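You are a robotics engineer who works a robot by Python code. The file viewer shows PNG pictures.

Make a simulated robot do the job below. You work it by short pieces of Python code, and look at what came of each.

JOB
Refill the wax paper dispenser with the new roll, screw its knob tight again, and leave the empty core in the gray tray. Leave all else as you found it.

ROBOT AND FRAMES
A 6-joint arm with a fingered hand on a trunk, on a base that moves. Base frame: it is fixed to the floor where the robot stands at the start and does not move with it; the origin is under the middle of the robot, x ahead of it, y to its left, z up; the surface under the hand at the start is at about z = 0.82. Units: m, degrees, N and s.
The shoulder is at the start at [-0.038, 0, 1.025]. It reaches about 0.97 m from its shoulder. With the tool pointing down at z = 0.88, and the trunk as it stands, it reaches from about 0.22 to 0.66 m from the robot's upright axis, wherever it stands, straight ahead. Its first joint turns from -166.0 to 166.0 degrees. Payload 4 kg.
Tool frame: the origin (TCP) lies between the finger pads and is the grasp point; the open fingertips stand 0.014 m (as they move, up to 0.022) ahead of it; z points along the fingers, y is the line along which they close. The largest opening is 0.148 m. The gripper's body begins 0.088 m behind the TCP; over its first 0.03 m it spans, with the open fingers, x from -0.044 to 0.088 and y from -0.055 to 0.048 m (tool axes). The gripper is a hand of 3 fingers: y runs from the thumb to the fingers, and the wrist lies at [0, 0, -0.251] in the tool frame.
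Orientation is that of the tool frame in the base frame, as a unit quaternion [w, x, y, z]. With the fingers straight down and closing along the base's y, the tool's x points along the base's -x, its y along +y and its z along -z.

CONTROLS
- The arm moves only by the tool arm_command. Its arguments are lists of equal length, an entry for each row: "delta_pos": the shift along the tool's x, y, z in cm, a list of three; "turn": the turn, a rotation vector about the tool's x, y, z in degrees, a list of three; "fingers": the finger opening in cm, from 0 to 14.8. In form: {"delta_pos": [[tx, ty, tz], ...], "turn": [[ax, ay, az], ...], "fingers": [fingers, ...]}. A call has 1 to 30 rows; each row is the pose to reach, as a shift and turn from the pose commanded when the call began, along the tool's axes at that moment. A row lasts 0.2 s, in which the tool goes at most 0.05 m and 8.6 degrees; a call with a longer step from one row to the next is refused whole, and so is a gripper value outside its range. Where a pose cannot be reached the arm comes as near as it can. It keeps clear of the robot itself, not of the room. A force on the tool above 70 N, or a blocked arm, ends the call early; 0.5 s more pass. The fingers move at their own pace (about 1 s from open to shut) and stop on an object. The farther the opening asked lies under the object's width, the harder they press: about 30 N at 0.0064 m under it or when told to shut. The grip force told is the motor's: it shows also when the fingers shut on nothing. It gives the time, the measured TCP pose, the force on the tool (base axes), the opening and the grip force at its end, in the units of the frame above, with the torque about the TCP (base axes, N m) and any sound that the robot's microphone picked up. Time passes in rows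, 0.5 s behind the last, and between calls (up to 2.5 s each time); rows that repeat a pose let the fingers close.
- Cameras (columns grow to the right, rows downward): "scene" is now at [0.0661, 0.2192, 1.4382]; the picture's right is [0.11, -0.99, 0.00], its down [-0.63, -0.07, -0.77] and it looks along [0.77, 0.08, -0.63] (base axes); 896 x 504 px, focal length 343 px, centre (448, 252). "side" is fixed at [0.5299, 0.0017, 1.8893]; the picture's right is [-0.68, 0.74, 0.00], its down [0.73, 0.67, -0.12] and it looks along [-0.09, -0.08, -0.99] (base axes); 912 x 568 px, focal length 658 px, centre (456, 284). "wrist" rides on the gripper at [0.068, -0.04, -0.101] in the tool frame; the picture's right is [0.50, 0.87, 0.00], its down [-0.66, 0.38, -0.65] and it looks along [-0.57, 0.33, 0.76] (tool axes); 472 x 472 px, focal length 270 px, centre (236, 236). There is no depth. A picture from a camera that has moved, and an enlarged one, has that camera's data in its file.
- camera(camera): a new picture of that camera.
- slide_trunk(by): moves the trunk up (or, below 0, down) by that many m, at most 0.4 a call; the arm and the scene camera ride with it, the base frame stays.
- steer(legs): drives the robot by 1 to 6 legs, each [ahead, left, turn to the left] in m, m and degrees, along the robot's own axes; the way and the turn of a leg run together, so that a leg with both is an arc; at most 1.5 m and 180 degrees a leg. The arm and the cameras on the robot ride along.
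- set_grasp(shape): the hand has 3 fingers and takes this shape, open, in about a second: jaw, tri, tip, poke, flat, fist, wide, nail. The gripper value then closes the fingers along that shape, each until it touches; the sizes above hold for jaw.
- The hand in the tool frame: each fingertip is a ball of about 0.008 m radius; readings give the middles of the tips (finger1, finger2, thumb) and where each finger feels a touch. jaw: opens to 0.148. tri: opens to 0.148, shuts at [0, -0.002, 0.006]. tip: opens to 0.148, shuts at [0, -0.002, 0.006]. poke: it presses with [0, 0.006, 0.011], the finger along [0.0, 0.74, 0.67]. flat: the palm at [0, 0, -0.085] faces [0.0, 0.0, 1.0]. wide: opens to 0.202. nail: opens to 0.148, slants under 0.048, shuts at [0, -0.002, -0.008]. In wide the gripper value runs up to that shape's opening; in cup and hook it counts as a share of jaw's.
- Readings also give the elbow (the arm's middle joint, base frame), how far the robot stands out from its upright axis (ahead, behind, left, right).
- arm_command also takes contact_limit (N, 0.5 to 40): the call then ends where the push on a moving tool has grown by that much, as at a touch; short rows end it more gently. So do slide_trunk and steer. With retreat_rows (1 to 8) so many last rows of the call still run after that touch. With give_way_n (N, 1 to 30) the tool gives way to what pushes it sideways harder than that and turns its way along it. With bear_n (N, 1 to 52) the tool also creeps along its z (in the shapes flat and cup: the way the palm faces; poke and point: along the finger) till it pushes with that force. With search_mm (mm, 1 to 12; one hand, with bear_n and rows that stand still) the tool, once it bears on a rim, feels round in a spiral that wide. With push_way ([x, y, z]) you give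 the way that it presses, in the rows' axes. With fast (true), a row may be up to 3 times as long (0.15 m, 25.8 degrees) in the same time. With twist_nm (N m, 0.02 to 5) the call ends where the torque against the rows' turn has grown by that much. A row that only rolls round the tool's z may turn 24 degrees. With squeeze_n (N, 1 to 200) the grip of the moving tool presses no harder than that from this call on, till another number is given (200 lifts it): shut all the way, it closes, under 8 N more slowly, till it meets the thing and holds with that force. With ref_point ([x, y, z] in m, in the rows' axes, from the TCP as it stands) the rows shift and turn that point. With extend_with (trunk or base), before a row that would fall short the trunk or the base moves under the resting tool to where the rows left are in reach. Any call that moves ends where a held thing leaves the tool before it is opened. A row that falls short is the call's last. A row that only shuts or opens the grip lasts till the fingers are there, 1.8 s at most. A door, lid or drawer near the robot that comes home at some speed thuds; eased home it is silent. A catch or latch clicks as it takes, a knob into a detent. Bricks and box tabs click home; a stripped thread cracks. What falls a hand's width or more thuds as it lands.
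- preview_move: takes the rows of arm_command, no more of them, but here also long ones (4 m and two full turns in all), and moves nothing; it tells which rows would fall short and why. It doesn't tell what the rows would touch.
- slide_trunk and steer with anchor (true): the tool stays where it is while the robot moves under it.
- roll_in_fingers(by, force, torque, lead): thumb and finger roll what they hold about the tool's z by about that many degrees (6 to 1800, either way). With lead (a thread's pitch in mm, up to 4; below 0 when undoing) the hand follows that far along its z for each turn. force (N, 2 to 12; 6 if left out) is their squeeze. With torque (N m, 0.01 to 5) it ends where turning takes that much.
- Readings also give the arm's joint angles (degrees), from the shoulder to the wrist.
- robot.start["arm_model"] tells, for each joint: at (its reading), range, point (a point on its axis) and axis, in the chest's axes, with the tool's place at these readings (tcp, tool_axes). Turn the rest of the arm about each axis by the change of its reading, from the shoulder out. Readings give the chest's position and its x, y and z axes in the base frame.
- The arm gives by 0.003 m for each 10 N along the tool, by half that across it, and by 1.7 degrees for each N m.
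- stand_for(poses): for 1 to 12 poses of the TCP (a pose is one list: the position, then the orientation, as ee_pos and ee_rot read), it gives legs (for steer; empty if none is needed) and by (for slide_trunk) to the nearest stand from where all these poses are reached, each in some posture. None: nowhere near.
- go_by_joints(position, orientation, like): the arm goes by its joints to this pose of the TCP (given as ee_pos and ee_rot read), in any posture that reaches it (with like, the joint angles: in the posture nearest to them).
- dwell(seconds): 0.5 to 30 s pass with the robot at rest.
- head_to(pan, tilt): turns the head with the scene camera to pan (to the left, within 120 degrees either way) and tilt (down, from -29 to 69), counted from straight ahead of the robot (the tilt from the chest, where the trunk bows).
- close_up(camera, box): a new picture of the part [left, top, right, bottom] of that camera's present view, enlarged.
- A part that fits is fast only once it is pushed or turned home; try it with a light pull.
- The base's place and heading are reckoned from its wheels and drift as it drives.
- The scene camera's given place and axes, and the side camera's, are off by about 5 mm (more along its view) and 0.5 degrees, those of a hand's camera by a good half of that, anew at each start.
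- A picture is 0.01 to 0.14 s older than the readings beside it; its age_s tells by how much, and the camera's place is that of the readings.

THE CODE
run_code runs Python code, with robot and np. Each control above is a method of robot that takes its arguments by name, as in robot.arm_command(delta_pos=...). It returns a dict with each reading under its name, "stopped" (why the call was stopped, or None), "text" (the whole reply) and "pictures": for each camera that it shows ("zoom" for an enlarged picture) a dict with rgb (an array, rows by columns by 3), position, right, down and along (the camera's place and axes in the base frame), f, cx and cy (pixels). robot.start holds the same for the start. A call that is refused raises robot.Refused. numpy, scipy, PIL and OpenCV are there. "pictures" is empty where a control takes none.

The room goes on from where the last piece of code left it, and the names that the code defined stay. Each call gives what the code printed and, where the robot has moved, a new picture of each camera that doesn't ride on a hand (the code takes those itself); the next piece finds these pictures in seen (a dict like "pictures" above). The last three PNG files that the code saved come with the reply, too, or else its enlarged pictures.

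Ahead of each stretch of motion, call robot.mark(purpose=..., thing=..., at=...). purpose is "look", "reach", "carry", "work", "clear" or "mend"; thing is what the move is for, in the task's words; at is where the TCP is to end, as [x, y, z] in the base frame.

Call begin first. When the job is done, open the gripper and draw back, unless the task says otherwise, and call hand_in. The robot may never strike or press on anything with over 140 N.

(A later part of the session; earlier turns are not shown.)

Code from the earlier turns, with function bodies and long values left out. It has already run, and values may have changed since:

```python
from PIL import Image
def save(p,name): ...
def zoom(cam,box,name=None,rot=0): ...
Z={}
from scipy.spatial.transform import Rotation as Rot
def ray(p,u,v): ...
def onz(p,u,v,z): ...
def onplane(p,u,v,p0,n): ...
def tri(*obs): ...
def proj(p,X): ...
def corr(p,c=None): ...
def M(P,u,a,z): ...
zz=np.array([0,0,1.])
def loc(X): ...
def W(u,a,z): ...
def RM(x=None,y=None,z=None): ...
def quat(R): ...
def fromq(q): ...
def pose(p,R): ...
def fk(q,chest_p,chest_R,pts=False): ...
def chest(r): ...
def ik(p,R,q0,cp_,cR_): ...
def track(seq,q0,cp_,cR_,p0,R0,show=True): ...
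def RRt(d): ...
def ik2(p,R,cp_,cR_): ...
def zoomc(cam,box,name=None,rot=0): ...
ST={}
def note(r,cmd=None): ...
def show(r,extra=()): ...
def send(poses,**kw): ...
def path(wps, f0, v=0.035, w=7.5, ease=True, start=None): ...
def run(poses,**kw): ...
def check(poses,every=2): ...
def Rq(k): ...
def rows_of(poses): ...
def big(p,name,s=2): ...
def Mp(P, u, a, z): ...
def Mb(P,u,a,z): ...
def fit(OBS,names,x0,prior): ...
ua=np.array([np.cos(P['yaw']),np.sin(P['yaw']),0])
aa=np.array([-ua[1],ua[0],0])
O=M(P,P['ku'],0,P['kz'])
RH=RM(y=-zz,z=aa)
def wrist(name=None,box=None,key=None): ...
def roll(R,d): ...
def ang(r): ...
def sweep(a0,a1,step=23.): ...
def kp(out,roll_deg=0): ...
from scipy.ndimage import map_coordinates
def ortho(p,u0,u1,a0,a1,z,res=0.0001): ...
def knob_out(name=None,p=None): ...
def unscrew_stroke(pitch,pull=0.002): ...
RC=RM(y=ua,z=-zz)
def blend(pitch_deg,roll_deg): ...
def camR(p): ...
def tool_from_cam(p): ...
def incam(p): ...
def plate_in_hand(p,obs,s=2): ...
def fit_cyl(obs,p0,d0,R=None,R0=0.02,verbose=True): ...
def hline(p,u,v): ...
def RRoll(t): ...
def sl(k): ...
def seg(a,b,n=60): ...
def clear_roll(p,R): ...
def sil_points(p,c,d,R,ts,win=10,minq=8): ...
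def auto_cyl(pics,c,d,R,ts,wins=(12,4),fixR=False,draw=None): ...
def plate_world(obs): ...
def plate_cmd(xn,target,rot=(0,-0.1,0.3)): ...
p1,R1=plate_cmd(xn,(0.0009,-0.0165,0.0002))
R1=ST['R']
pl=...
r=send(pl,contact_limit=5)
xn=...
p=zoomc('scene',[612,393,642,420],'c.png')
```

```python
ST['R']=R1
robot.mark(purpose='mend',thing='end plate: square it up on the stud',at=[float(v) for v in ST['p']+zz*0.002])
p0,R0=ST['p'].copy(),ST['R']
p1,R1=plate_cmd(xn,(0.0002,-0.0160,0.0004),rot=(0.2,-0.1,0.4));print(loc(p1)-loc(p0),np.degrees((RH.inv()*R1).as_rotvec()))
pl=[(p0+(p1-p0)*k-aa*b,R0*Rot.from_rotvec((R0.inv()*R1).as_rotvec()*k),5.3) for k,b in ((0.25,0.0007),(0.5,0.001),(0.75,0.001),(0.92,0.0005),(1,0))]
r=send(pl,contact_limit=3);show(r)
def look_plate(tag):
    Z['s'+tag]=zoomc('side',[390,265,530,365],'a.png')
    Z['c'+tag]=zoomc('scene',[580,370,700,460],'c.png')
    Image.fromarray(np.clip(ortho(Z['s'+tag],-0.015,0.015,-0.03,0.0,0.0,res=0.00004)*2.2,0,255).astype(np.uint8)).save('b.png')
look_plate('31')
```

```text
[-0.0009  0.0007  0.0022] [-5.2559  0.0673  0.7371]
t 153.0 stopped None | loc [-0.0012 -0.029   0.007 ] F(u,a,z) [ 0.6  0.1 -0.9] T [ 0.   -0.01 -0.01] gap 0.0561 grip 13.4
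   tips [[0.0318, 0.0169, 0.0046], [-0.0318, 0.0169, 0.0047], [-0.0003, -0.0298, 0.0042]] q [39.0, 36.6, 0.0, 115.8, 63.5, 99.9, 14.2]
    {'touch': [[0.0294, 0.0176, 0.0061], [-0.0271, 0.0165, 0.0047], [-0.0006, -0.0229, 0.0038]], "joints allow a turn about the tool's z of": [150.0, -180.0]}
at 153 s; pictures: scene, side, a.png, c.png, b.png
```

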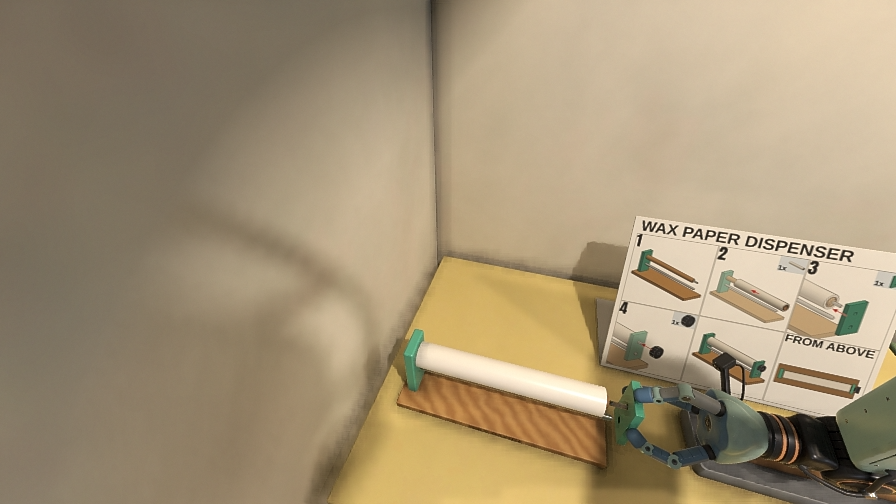

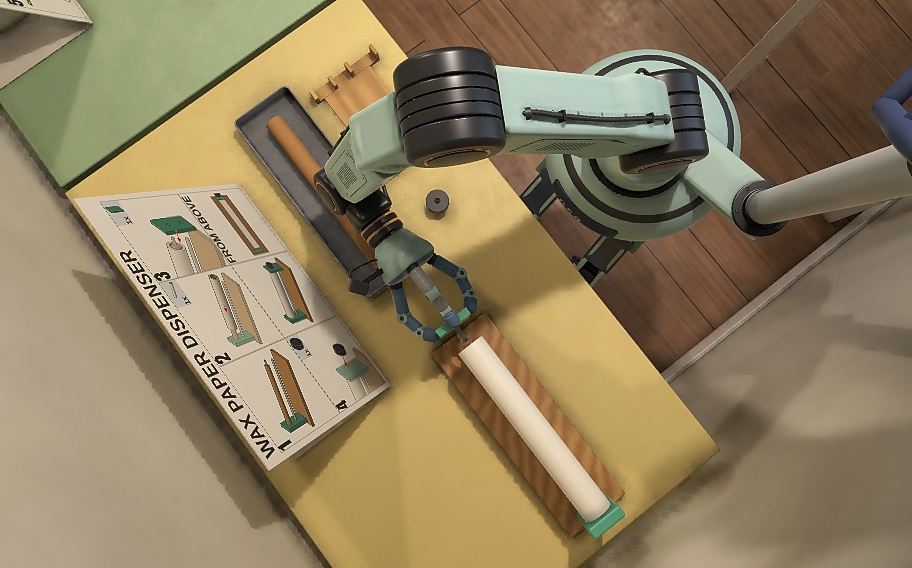

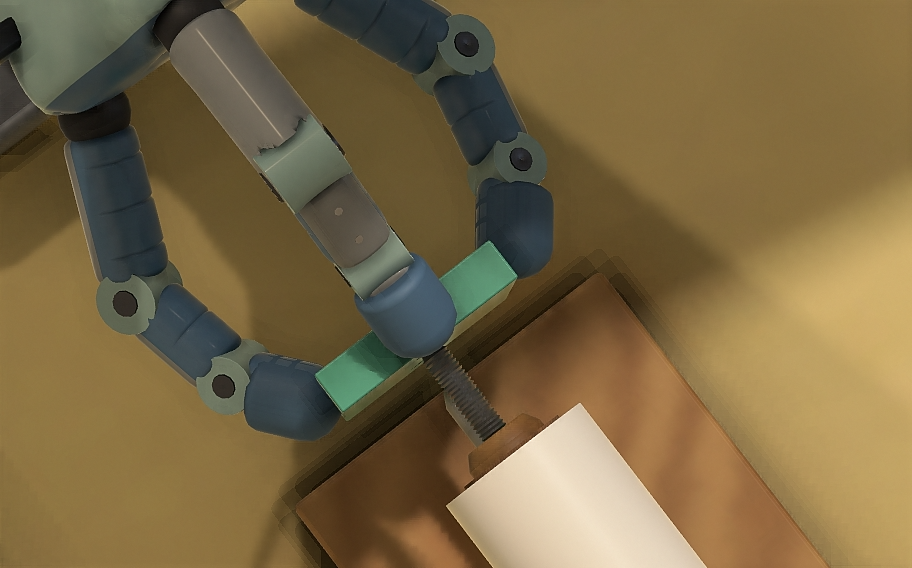

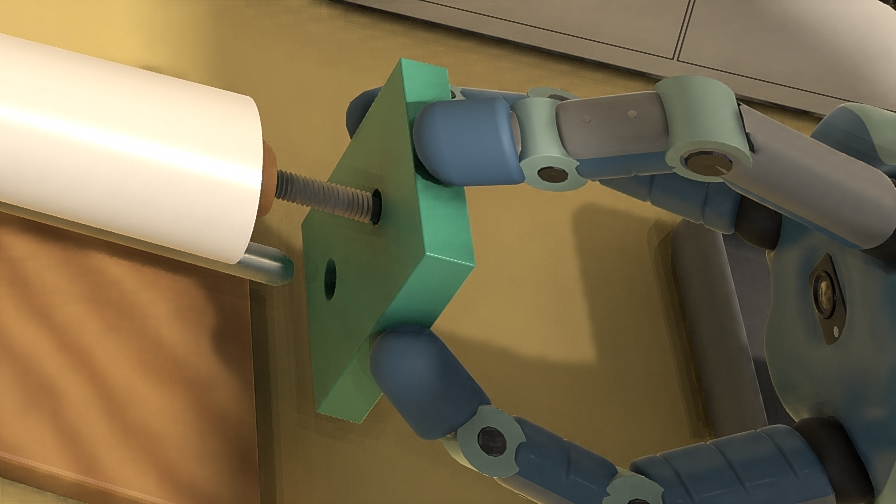

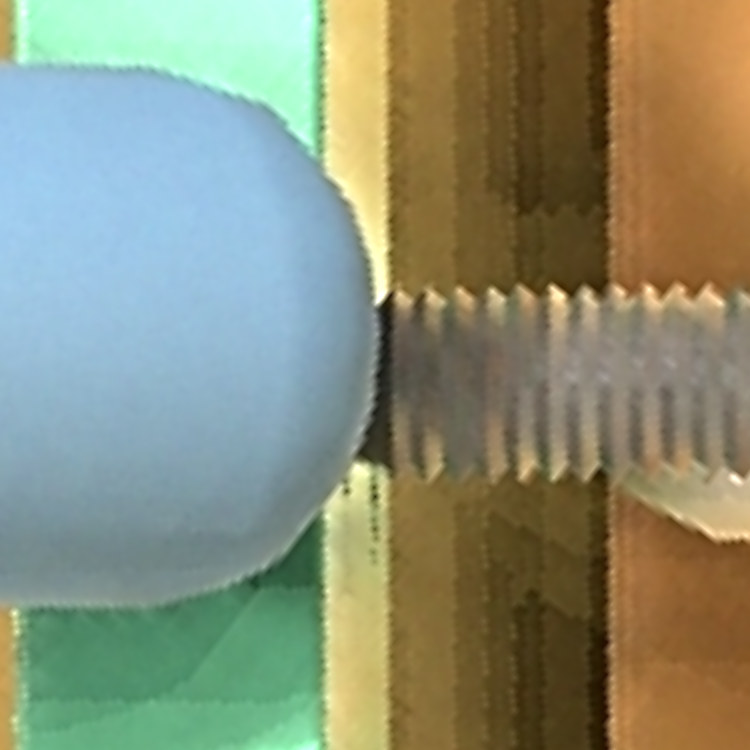

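```python
xn=plate_world([(Z['s31'],dict(TNo=(489,240),TNi=(517,277),TFi=(343,413),TFo=(315,375))),(Z['c31'],dict(TFi=(401,57),TFo=(447,68),TNi=(426,253),TNo=(474,265),BNi=(317,411),BNo=(360,423),BFi=(302,225),H1i=(376,207),H2i=(330,279)))])
p=zoomc('scene',[612,393,642,420]);Z['c31z']=p
def plane_view(p,a,half=0.008,res=0.00002,zc=0):
    pc=corr(p);us=np.arange(-half,half,res);zs=np.arange(half,-half,-res)+zc
    Zs,U=np.meshgrid(zs,us,indexing='ij');X=O+U[...,None]*ua+a*aa+Zs[...,None]*zz
    d=X-pc['position'];dz=d@pc['along']
    px=pc['cx']+pc['f']*(d@pc['right'])/dz;py=pc['cy']+pc['f']*(d@pc['down'])/dz
    return np.stack([map_coordinates(p['rgb'][...,c].astype(float),[py,px],order=1) for c in range(3)],-1)
im=np.concatenate([Z['c30z']['rgb'][150:380,340:560],p['rgb'][150:380,340:560]],1)
Image.fromarray(np.clip(im*2.0,0,255).astype(np.uint8)).resize((1320,690),Image.BICUBIC).save('c.png')
```

```text
H1i [ 0.0006 -0.0161  0.0014] H2i [ 0.0006 -0.0168 -0.0404] rot [-0.85 -0.16  0.07] res [ 0.3  1.2  0.2  0.1 -0.2 -0.9 -0.   0.9 -0.3  1.3 -0.7  1.1 -0.1 -0.5  1.5  0.3 -0.6  0.   0.1  0.1 -0.5 -0.1  2.  -1.   1.7 -0.5]
at 153 s; pictures: c.png
```

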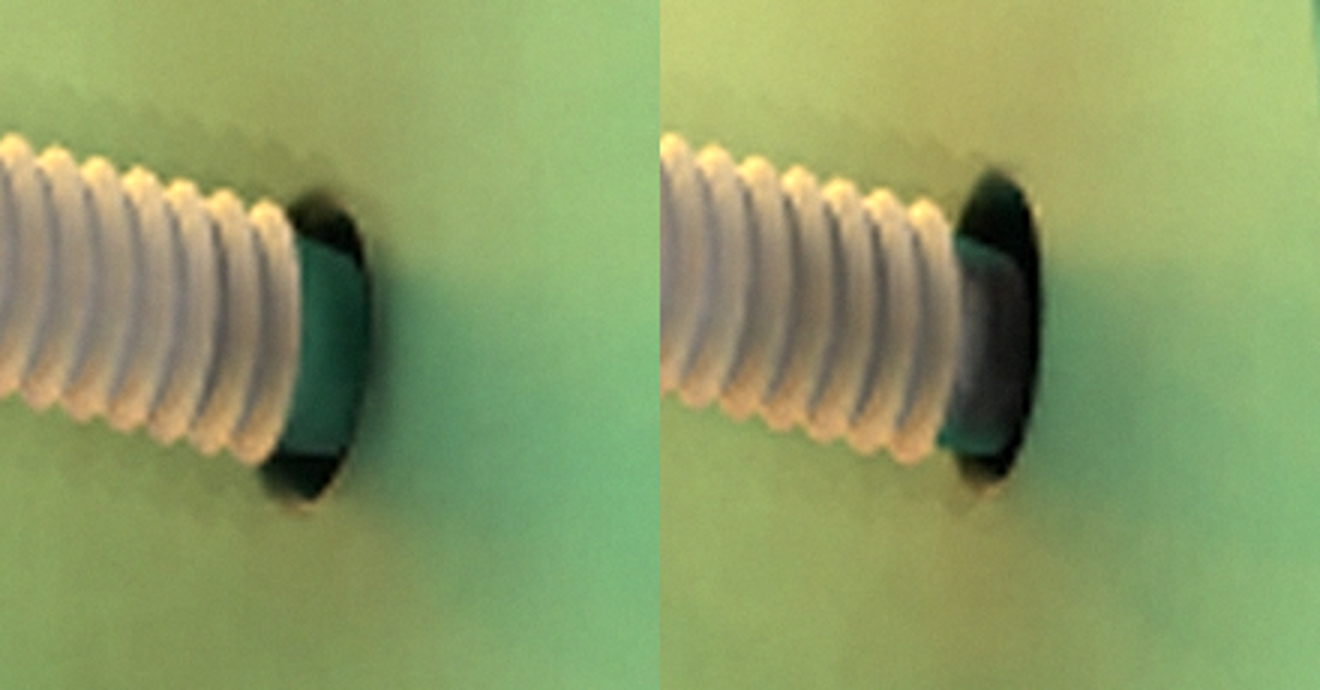

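```python
p1,R1=plate_cmd(xn,(0.0004,-0.0148,0.0009),rot=(-0.5,-0.1,0.2));print(loc(p1)-loc(ST['p']))
PIN=(p1.copy(),R1)
robot.mark(purpose='work',thing='end plate: slide onto the stud and rod',at=[float(v) for v in p1+aa*0.0263])
pl=[(p1+aa*d,R1,5.3) for d in (0,0.001,0.002,0.0035,0.0055,0.008,0.010,0.012,0.014,0.016,0.019,0.022,0.024,0.0255,0.027,0.0285)]
r=send(pl,contact_limit=3.5);show(r)
look_plate('32')
wrist('b.png',[86,86,386,386],'w32')
```

```text
[-0.0002  0.0013 -0.0006]
t 156.9 stopped stopped in row 16: the force on the tool changed by as much as was asked; the commanded pose now lies on the row's line, as far along as the tool got | loc [-0.0009 -0.0023  0.0055] F(u,a,z) [ 0.2 -1.   0.5] T [0.01 0.02 0.  ] gap 0.0571 grip 13.8
   tips [[0.0323, 0.0177, 0.0053], [-0.0319, 0.0179, 0.0051], [-0.0007, -0.0296, 0.0028]] q [35.8, 35.5, 0.0, 118.3, 66.3, 98.0, 13.6]
    {'touch': [[0.0291, 0.0175, 0.0058], [-0.0276, 0.0185, 0.0048], [0.0003, -0.0226, 0.0038]], "joints allow a turn about the tool's z of": [150.0, -180.0], 'stopped in row 16': "the force on the tool changed by as much as was asked; the commanded pose now lies on the row's line, as far along as the tool got"}
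at 157 s; pictures: scene, side, a.png, c.png, b.png
```

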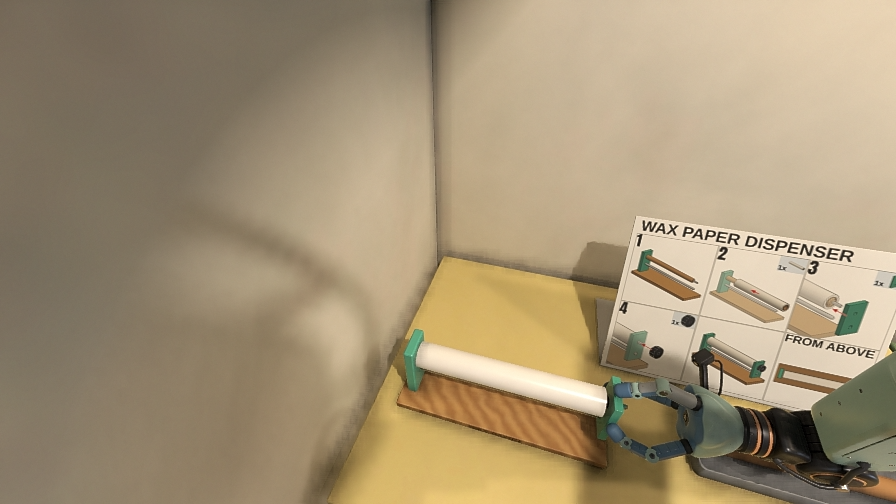

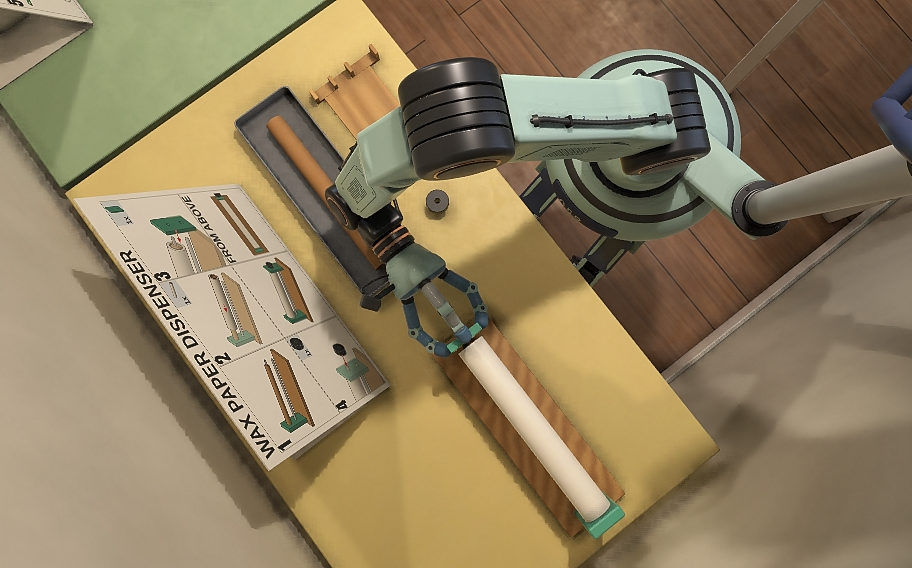

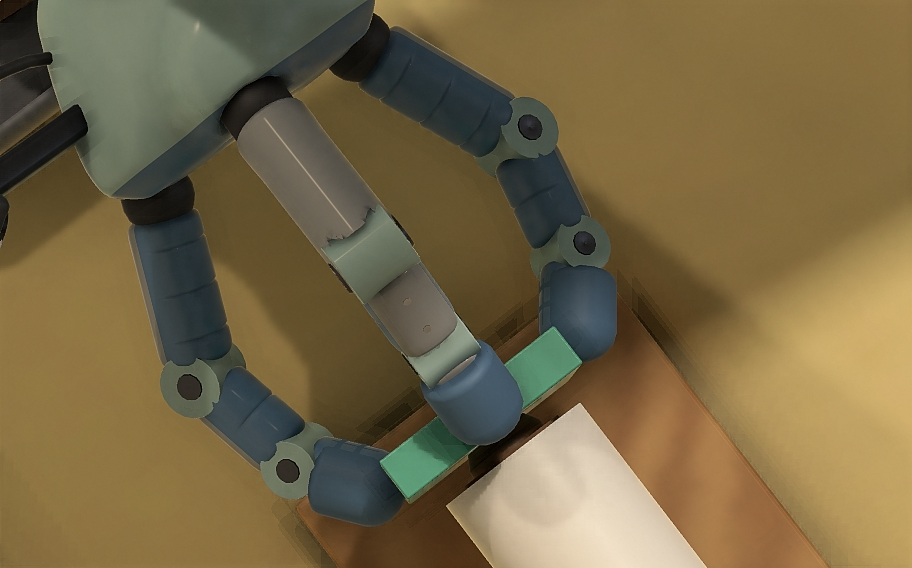

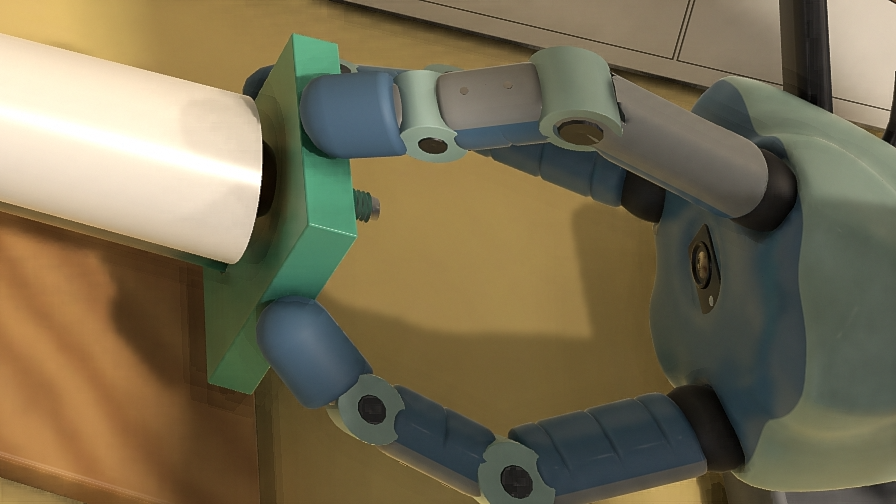

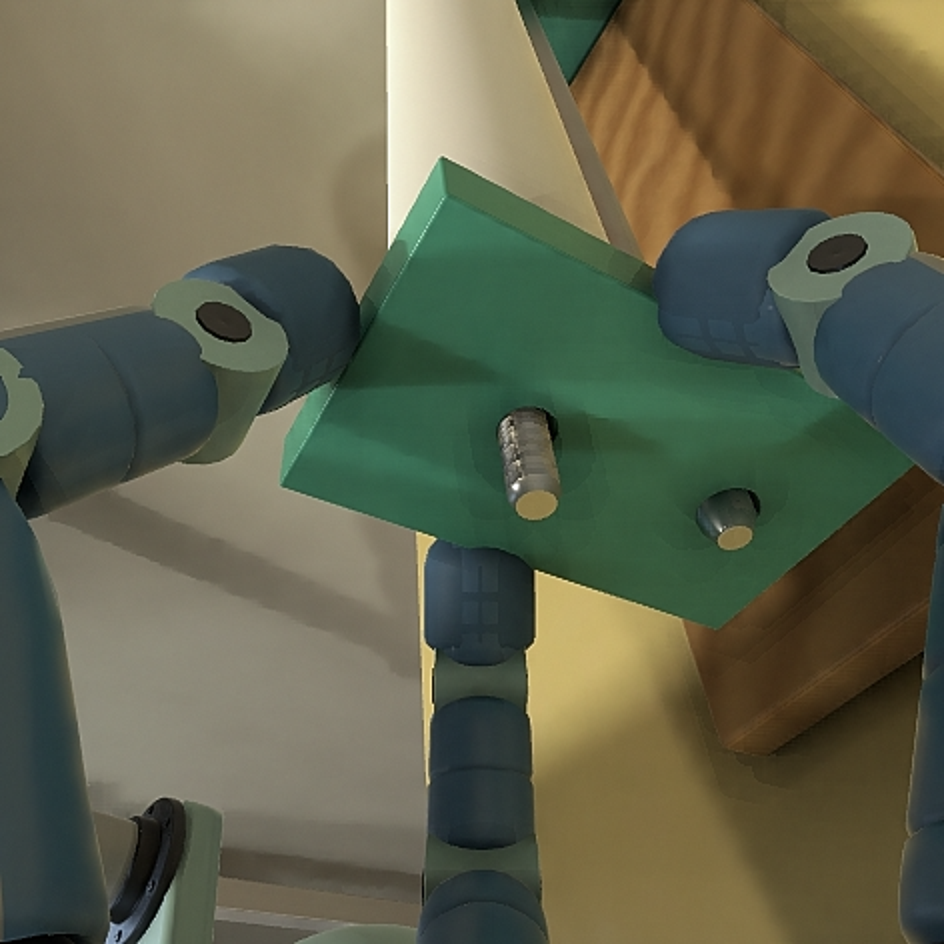

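```python
ST['R']=R1;l=loc(ST['p']);print(l)
robot.mark(purpose='clear',thing='end plate',at=[float(v) for v in W(l[0],-0.04,l[2])])
pre=[(ST['p'].copy(),R1,7.8),(ST['p'].copy(),R1,7.8),(W(l[0],-0.012,l[2]),R1,7.8),(W(l[0],-0.03,l[2]),R1,7.8),(W(l[0],-0.05,l[2]),R1,7.8)]
r=send(pre);show(r)
KP=np.array([-0.1042,-0.1998])
robot.mark(purpose='reach',thing='knob',at=[float(v) for v in W(*KP,-0.0778)])
wps=[(W(-0.025,-0.095,0.004),blend(22,-20),7.2),(W(-0.085,-0.175,-0.012),blend(70,-72),5.8),(W(*KP,-0.043),RC,5.4),(W(*KP,-0.064),RC,5.4)]
pl=path(wps,7.8,v=0.03)
r=run(pl);show(r)
wrist('a.png',[116,116,356,356],'w33')
Z['s33']=zoomc('side',[400,275,530,365],'b.png')
Z['c33']=zoomc('scene',[560,360,700,460],'c.png')
```

```text
[-0.0009 -0.0023  0.0055]
t 159.2 stopped None | loc [ 0.0001 -0.0501  0.0069] F(u,a,z) [ 0.8  0.5 -0.1] T [0.02 0.   0.01] gap 0.078 grip 0.1
   tips [[0.0412, 0.023, 0.0059], [-0.0412, 0.023, 0.0064], [0.0006, -0.0474, 0.0058]] q [41.1, 37.8, 0.0, 113.5, 61.7, 101.3, 14.7]
    {"joints allow a turn about the tool's z of": [150.0, -180.0]}
t 163.4 stopped None | loc [-0.1038 -0.1993 -0.0646] F(u,a,z) [ 0.3  0.1 -0.3] T [ 0.03  0.02 -0.01] gap 0.0545 grip 0.0
   tips [[0.031, 0.0183, 0.0056], [-0.0312, 0.0183, 0.0058], [-0.0007, -0.035, 0.0057]] q [38.8, 1.7, 0.0, 139.5, 14.1, 30.9, -40.2]
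    {"joints allow a turn about the tool's z of": [210.0, -130.0]}
at 163 s; pictures: scene, side, a.png, b.png, c.png
```

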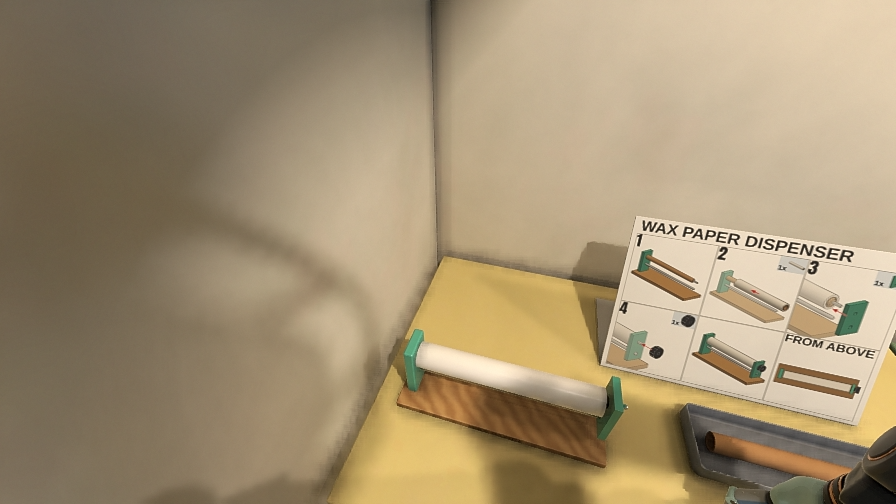

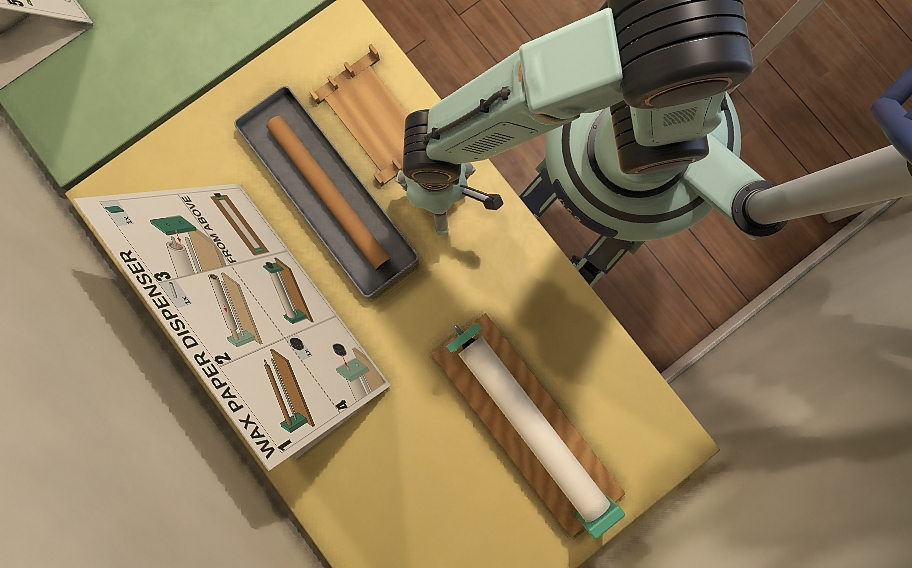

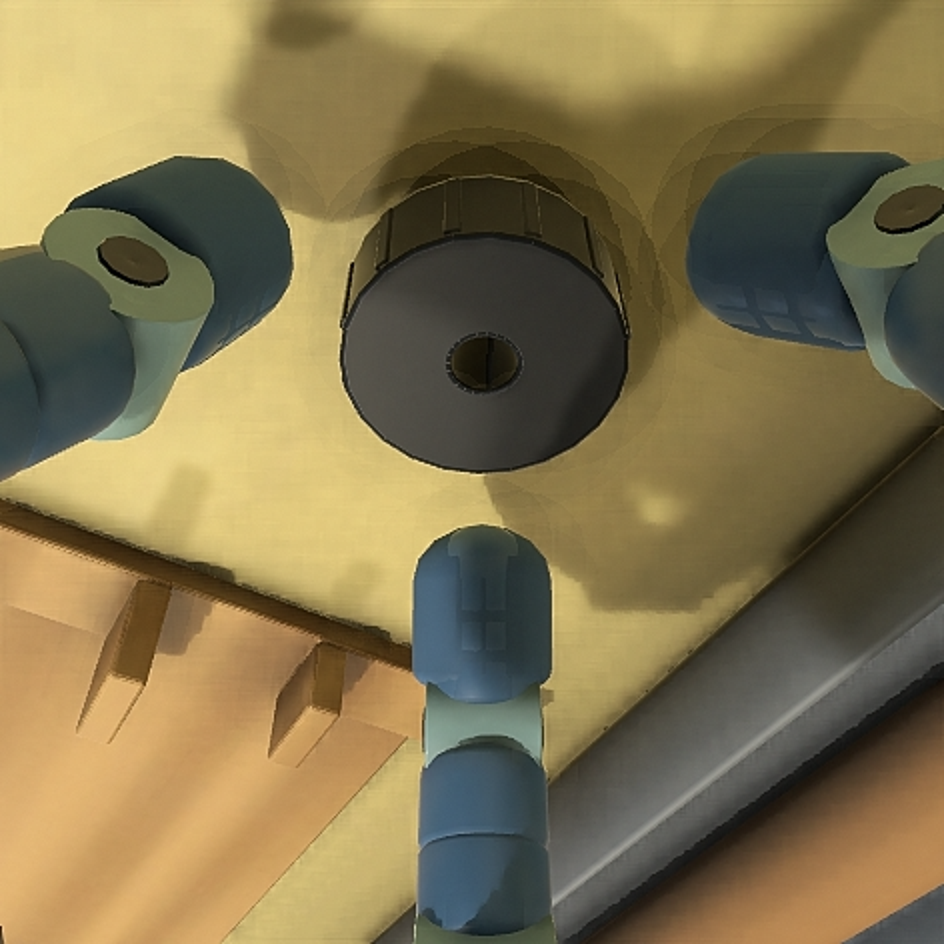

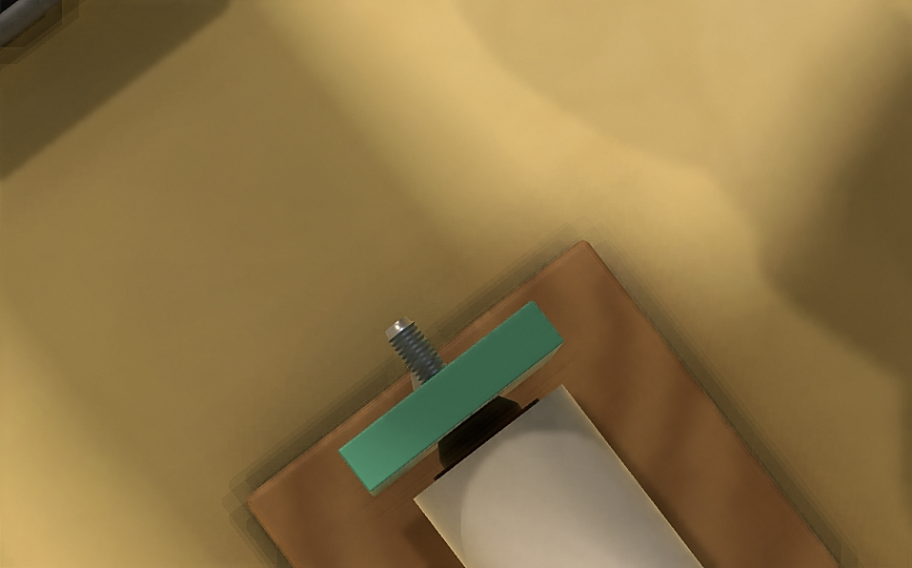

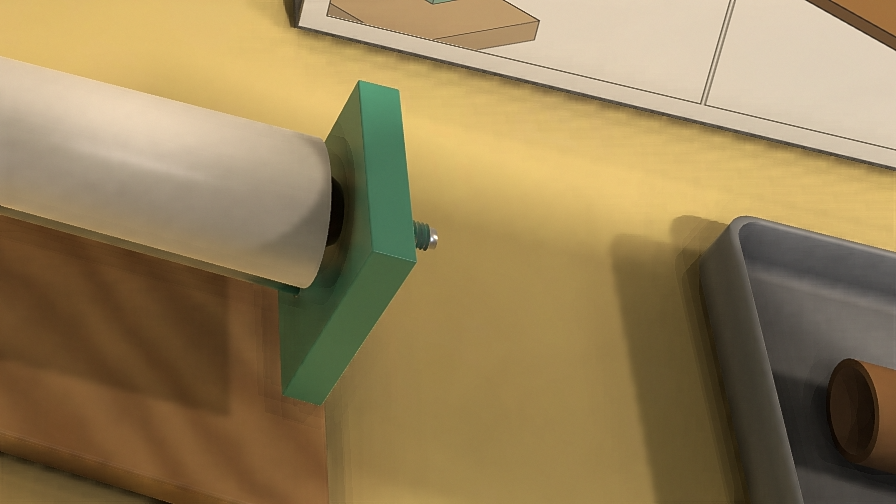

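```python
k=onplane(incam(Z['w33']),484/2,362/2,[0,0,0.0109],np.array([0,0,1.]));print(k)
e=np.clip(k-[-0.0001,-0.0009,0],-0.003,0.003);e[2]=0
pg=W(*KP,-0.0775)+RC.apply(e);print(loc(pg))
pl=[(pg+zz*0.006,RC,5.2),(pg+zz*0.0015,RC,5.0),(pg,RC,4.8),(pg,RC,2.8),(pg,RC,2.8),(pg,RC,2.8)]
r=send(pl,squeeze_n=16);show(r)
wrist('a.png',[116,116,356,356],'w34')
```

```text
[-0.002  -0.0011  0.0109]
[-0.1044 -0.2017 -0.0775]
t 165.6 stopped None | loc [-0.1045 -0.1995 -0.0782] F(u,a,z) [ 0.1 -0.4  1.1] T [ 0.02  0.01 -0.02] gap 0.0347 grip 16.4
   tips [[0.0211, 0.0122, 0.0048], [-0.0201, 0.0118, 0.0045], [0.0003, -0.0237, 0.0052]] q [38.6, 3.9, 0.0, 140.0, 15.3, 28.3, -41.3]
    {'mean force': [0.12, 0.01, 0.15], 'touch': [[0.0165, 0.0092, 0.004], [-0.0155, 0.0092, 0.0051], [-0.0001, -0.0191, 0.0051]], "joints allow a turn about the tool's z of": [210.0, -130.0]}
at 166 s; pictures: scene, side, a.png
```

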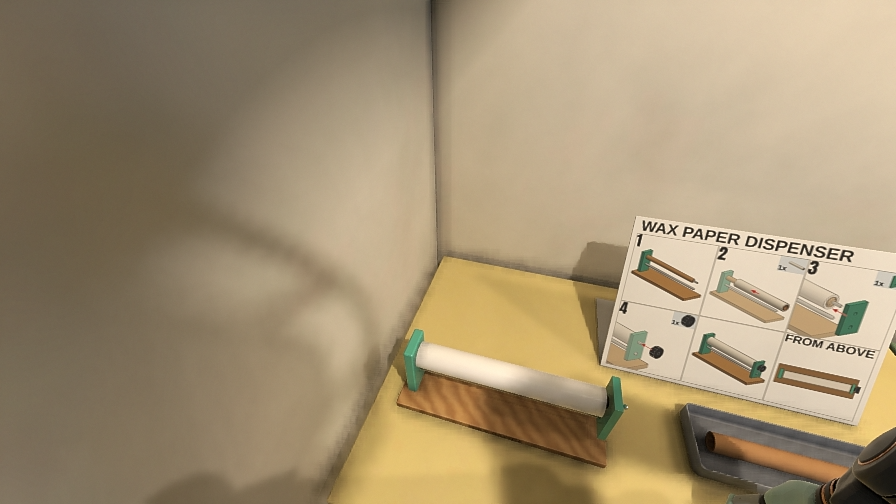

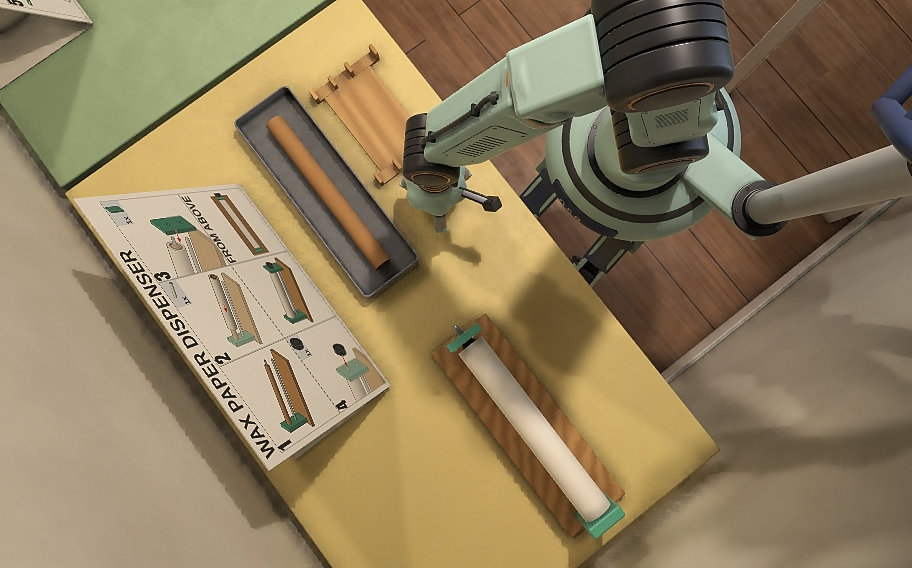

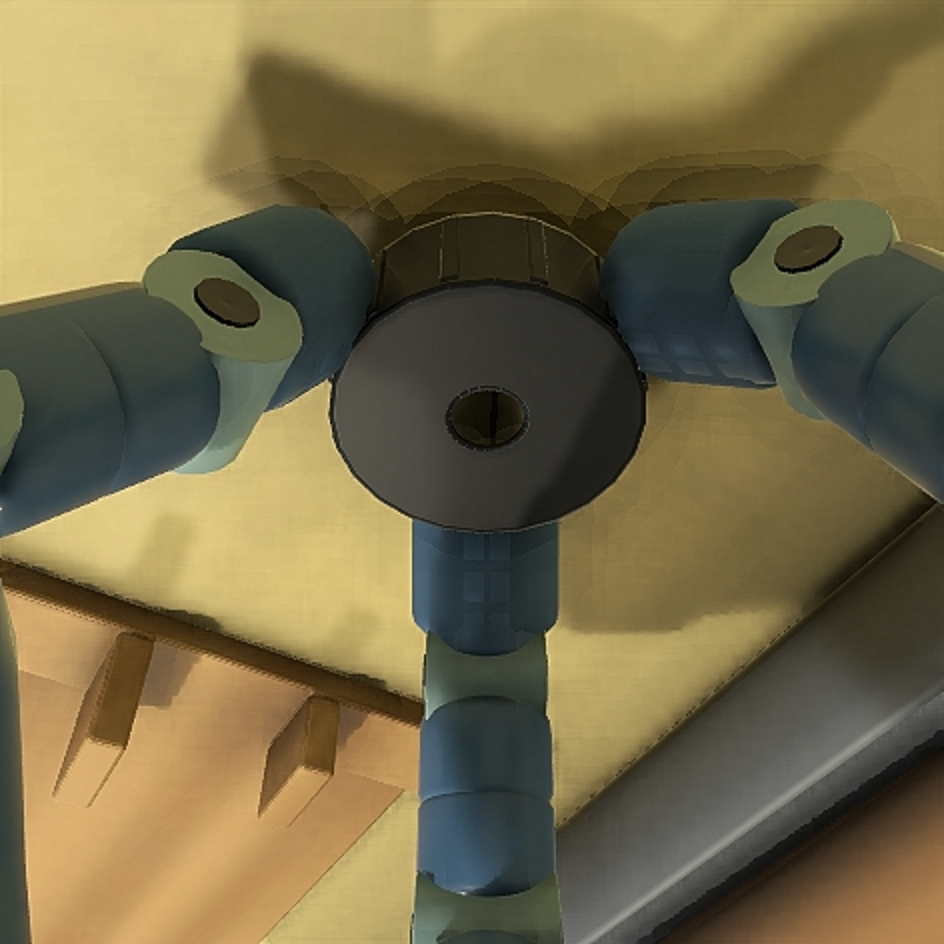

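```python
RK=roll(RH,-165)
PK=W(0.0003,-0.0425,0.0)
robot.mark(purpose='carry',thing='knob',at=[float(v) for v in PK])
l=loc(ST['p'])
pre=[(W(l[0],l[1],-0.072),RC,2.8),(W(l[0],l[1],-0.058),RC,2.8)]
wps=[(W(-0.09,-0.185,-0.02),blend(72,-104),2.8),(W(-0.03,-0.105,0.002),blend(25,-145),2.8),(W(0.0003,-0.064,0.0),RK,2.8)]
pl=pre+path(wps,2.8,v=0.03,start=pre[-1][:2],ease=False)+[(W(0.0003,a,0),RK,2.8) for a in (-0.054,-0.048,-0.0445,-0.0425)]
r=run(pl);show(r);print(np.degrees((RK.inv()*fromq(r['ee_rot'])).as_rotvec()))
def look_knob(tag):
    Z['s'+tag]=zoomc('side',[400,275,500,350])
    Z['c'+tag]=zoomc('scene',[600,380,680,440],'c.png')
    Image.fromarray(np.clip(ortho(Z['s'+tag],-0.025,0.025,-0.055,0.005,0.0,res=0.00006)*2.0,0,255).astype(np.uint8)).save('b.png')
look_knob('35')
wrist('a.png',[116,116,356,356],'w35')
```

```text
t 170.3 stopped None | loc [-0.0015 -0.0414  0.0007] F(u,a,z) [ 0.5 -0.1 -0.1] T [ 0.04  0.02 -0.01] gap 0.0347 grip 16.2
   tips [[0.0208, 0.0105, 0.0056], [-0.0192, 0.0113, 0.0056], [0.0003, -0.0237, 0.0052]] q [40.0, 41.2, 0.0, 113.3, 63.2, 104.1, -153.1]
    {'touch': [[0.017, 0.0087, 0.0054], [-0.0156, 0.0091, 0.0047], [0.0005, -0.0187, 0.0047]], "joints allow a turn about the tool's z of": [320.0, -10.0]}
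[0.1824 0.2001 0.0758]
at 170 s; pictures: scene, side, c.png, b.png, a.png
```

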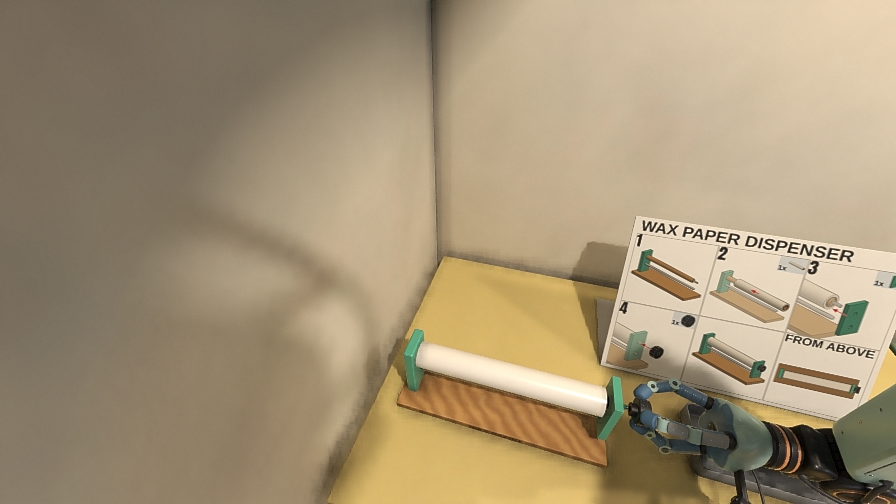

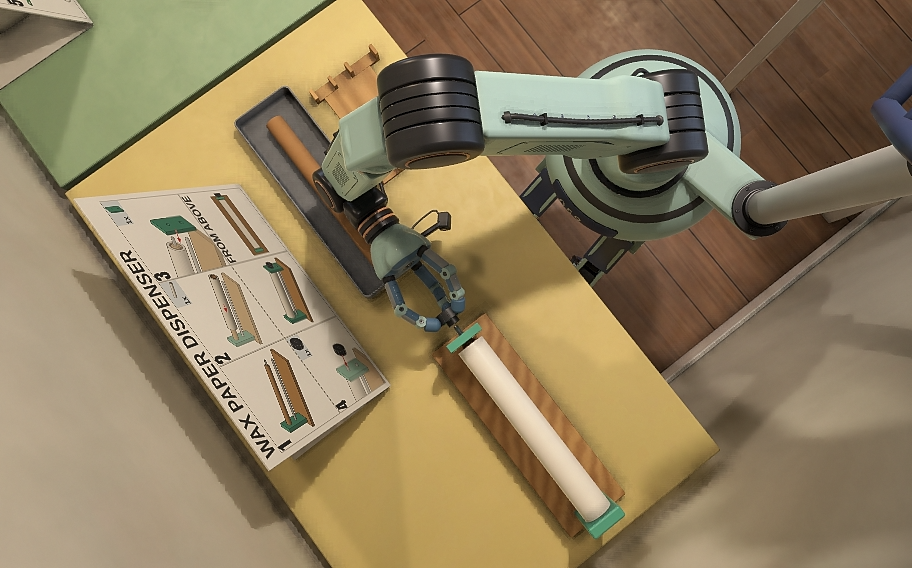

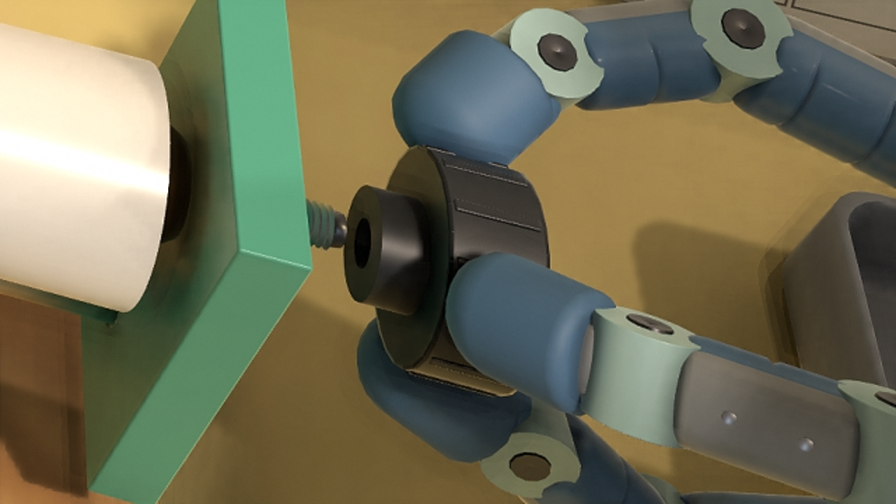

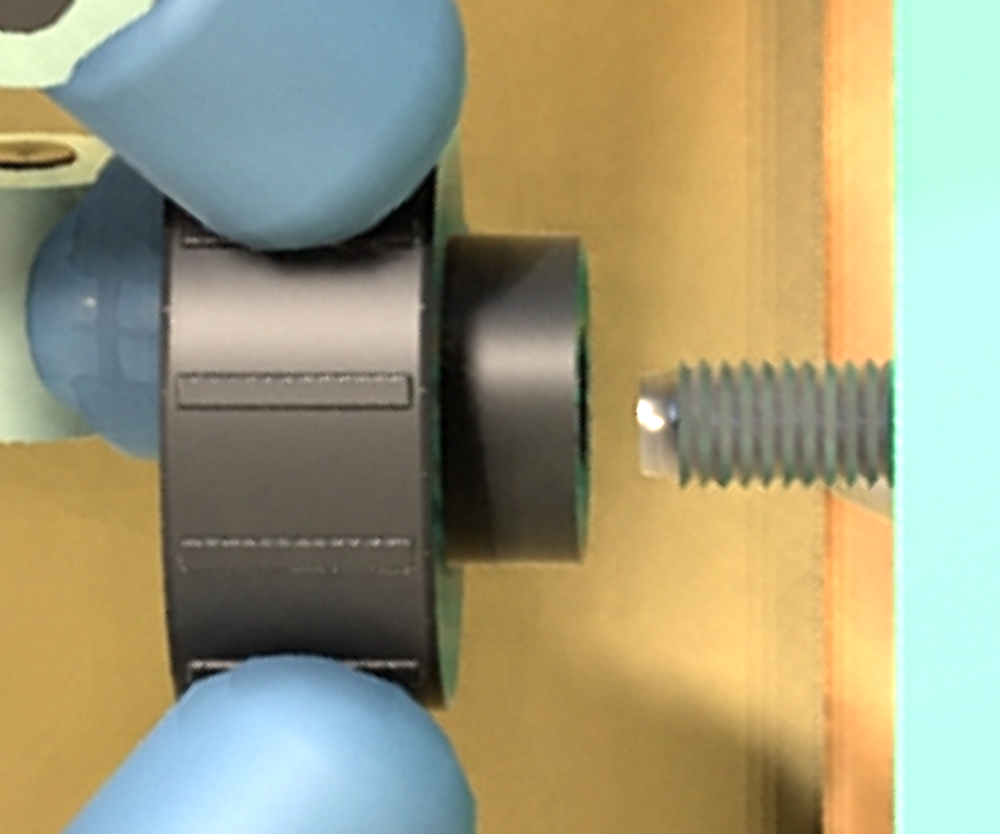

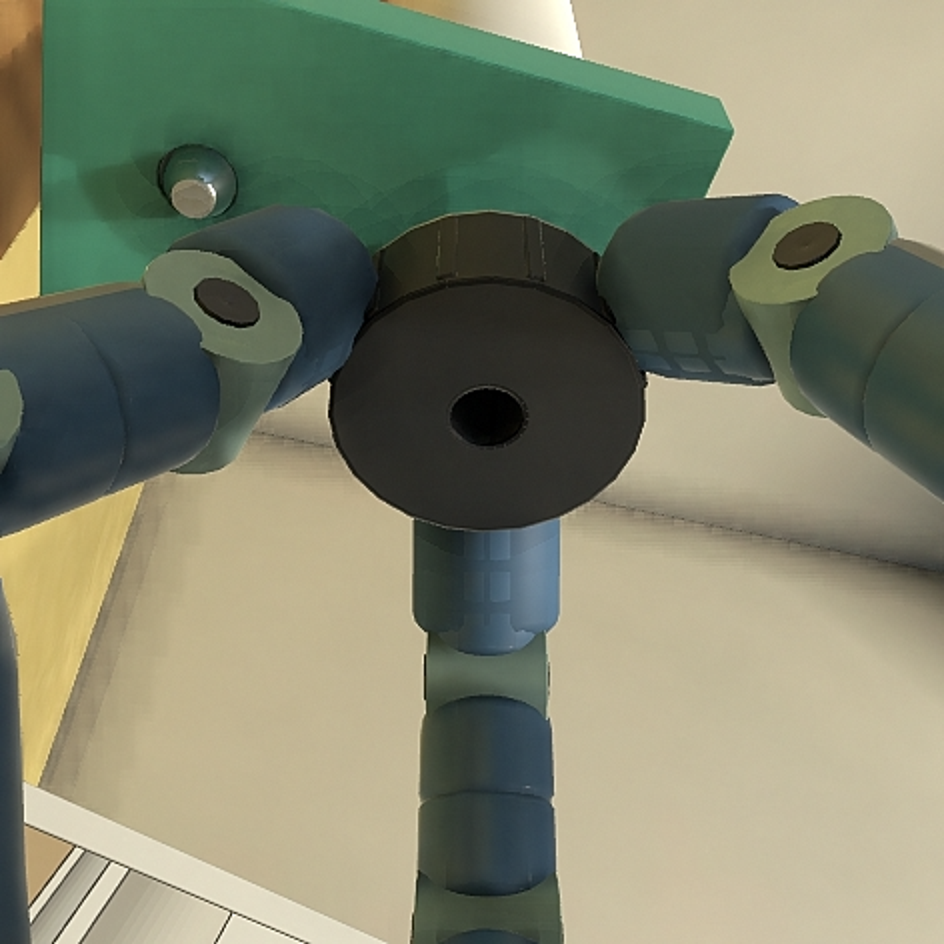

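```python
cc=corr(Z['c35'])
b=loc(onplane(cc,362,243.5,W(-0.00106,0,0),ua));s_=loc(onplane(cc,341,230,W(0.0005,0,0),ua));print(b,s_)
b2=loc(onplane(cc,362,243.5,W(0,-0.020,0),aa));s2_=loc(onplane(cc,341,230,W(0,-0.0166,0),aa));print(b2,s2_)
dz=np.clip(s_[2]-b[2],-0.002,0.002)
p1=ST['p']+ua*0.0012+zz*dz*0.8+aa*0.002
robot.mark(purpose='work',thing='knob: start it on the stud',at=[float(v) for v in W(0,-0.028,0)])
r=send([((ST['p']+p1)/2,RK,2.8),(p1,RK,2.8)]);show(r)
look_knob('36')
```

```text
[-0.0011 -0.0198 -0.0001] [ 0.0005 -0.0164 -0.0001]
[-0.0007 -0.02   -0.0006] [ 0.0008 -0.0166 -0.0006]
t 171.0 stopped None | loc [ 0.0005 -0.038  -0.0011] F(u,a,z) [ 0.4 -0.2  0.4] T [-0.02 -0.01  0.  ] gap 0.0347 grip 16.4
   tips [[0.0213, 0.0116, 0.0047], [-0.0193, 0.0112, 0.0053], [0.0003, -0.0237, 0.0052]] q [39.6, 41.2, 0.0, 113.3, 63.6, 104.0, -153.0]
    {'touch': [[0.0163, 0.0089, 0.0045], [-0.0149, 0.0093, 0.006], [-0.0004, -0.0192, 0.0049]], "joints allow a turn about the tool's z of": [320.0, -10.0]}
at 171 s; pictures: scene, side, c.png, b.png
```

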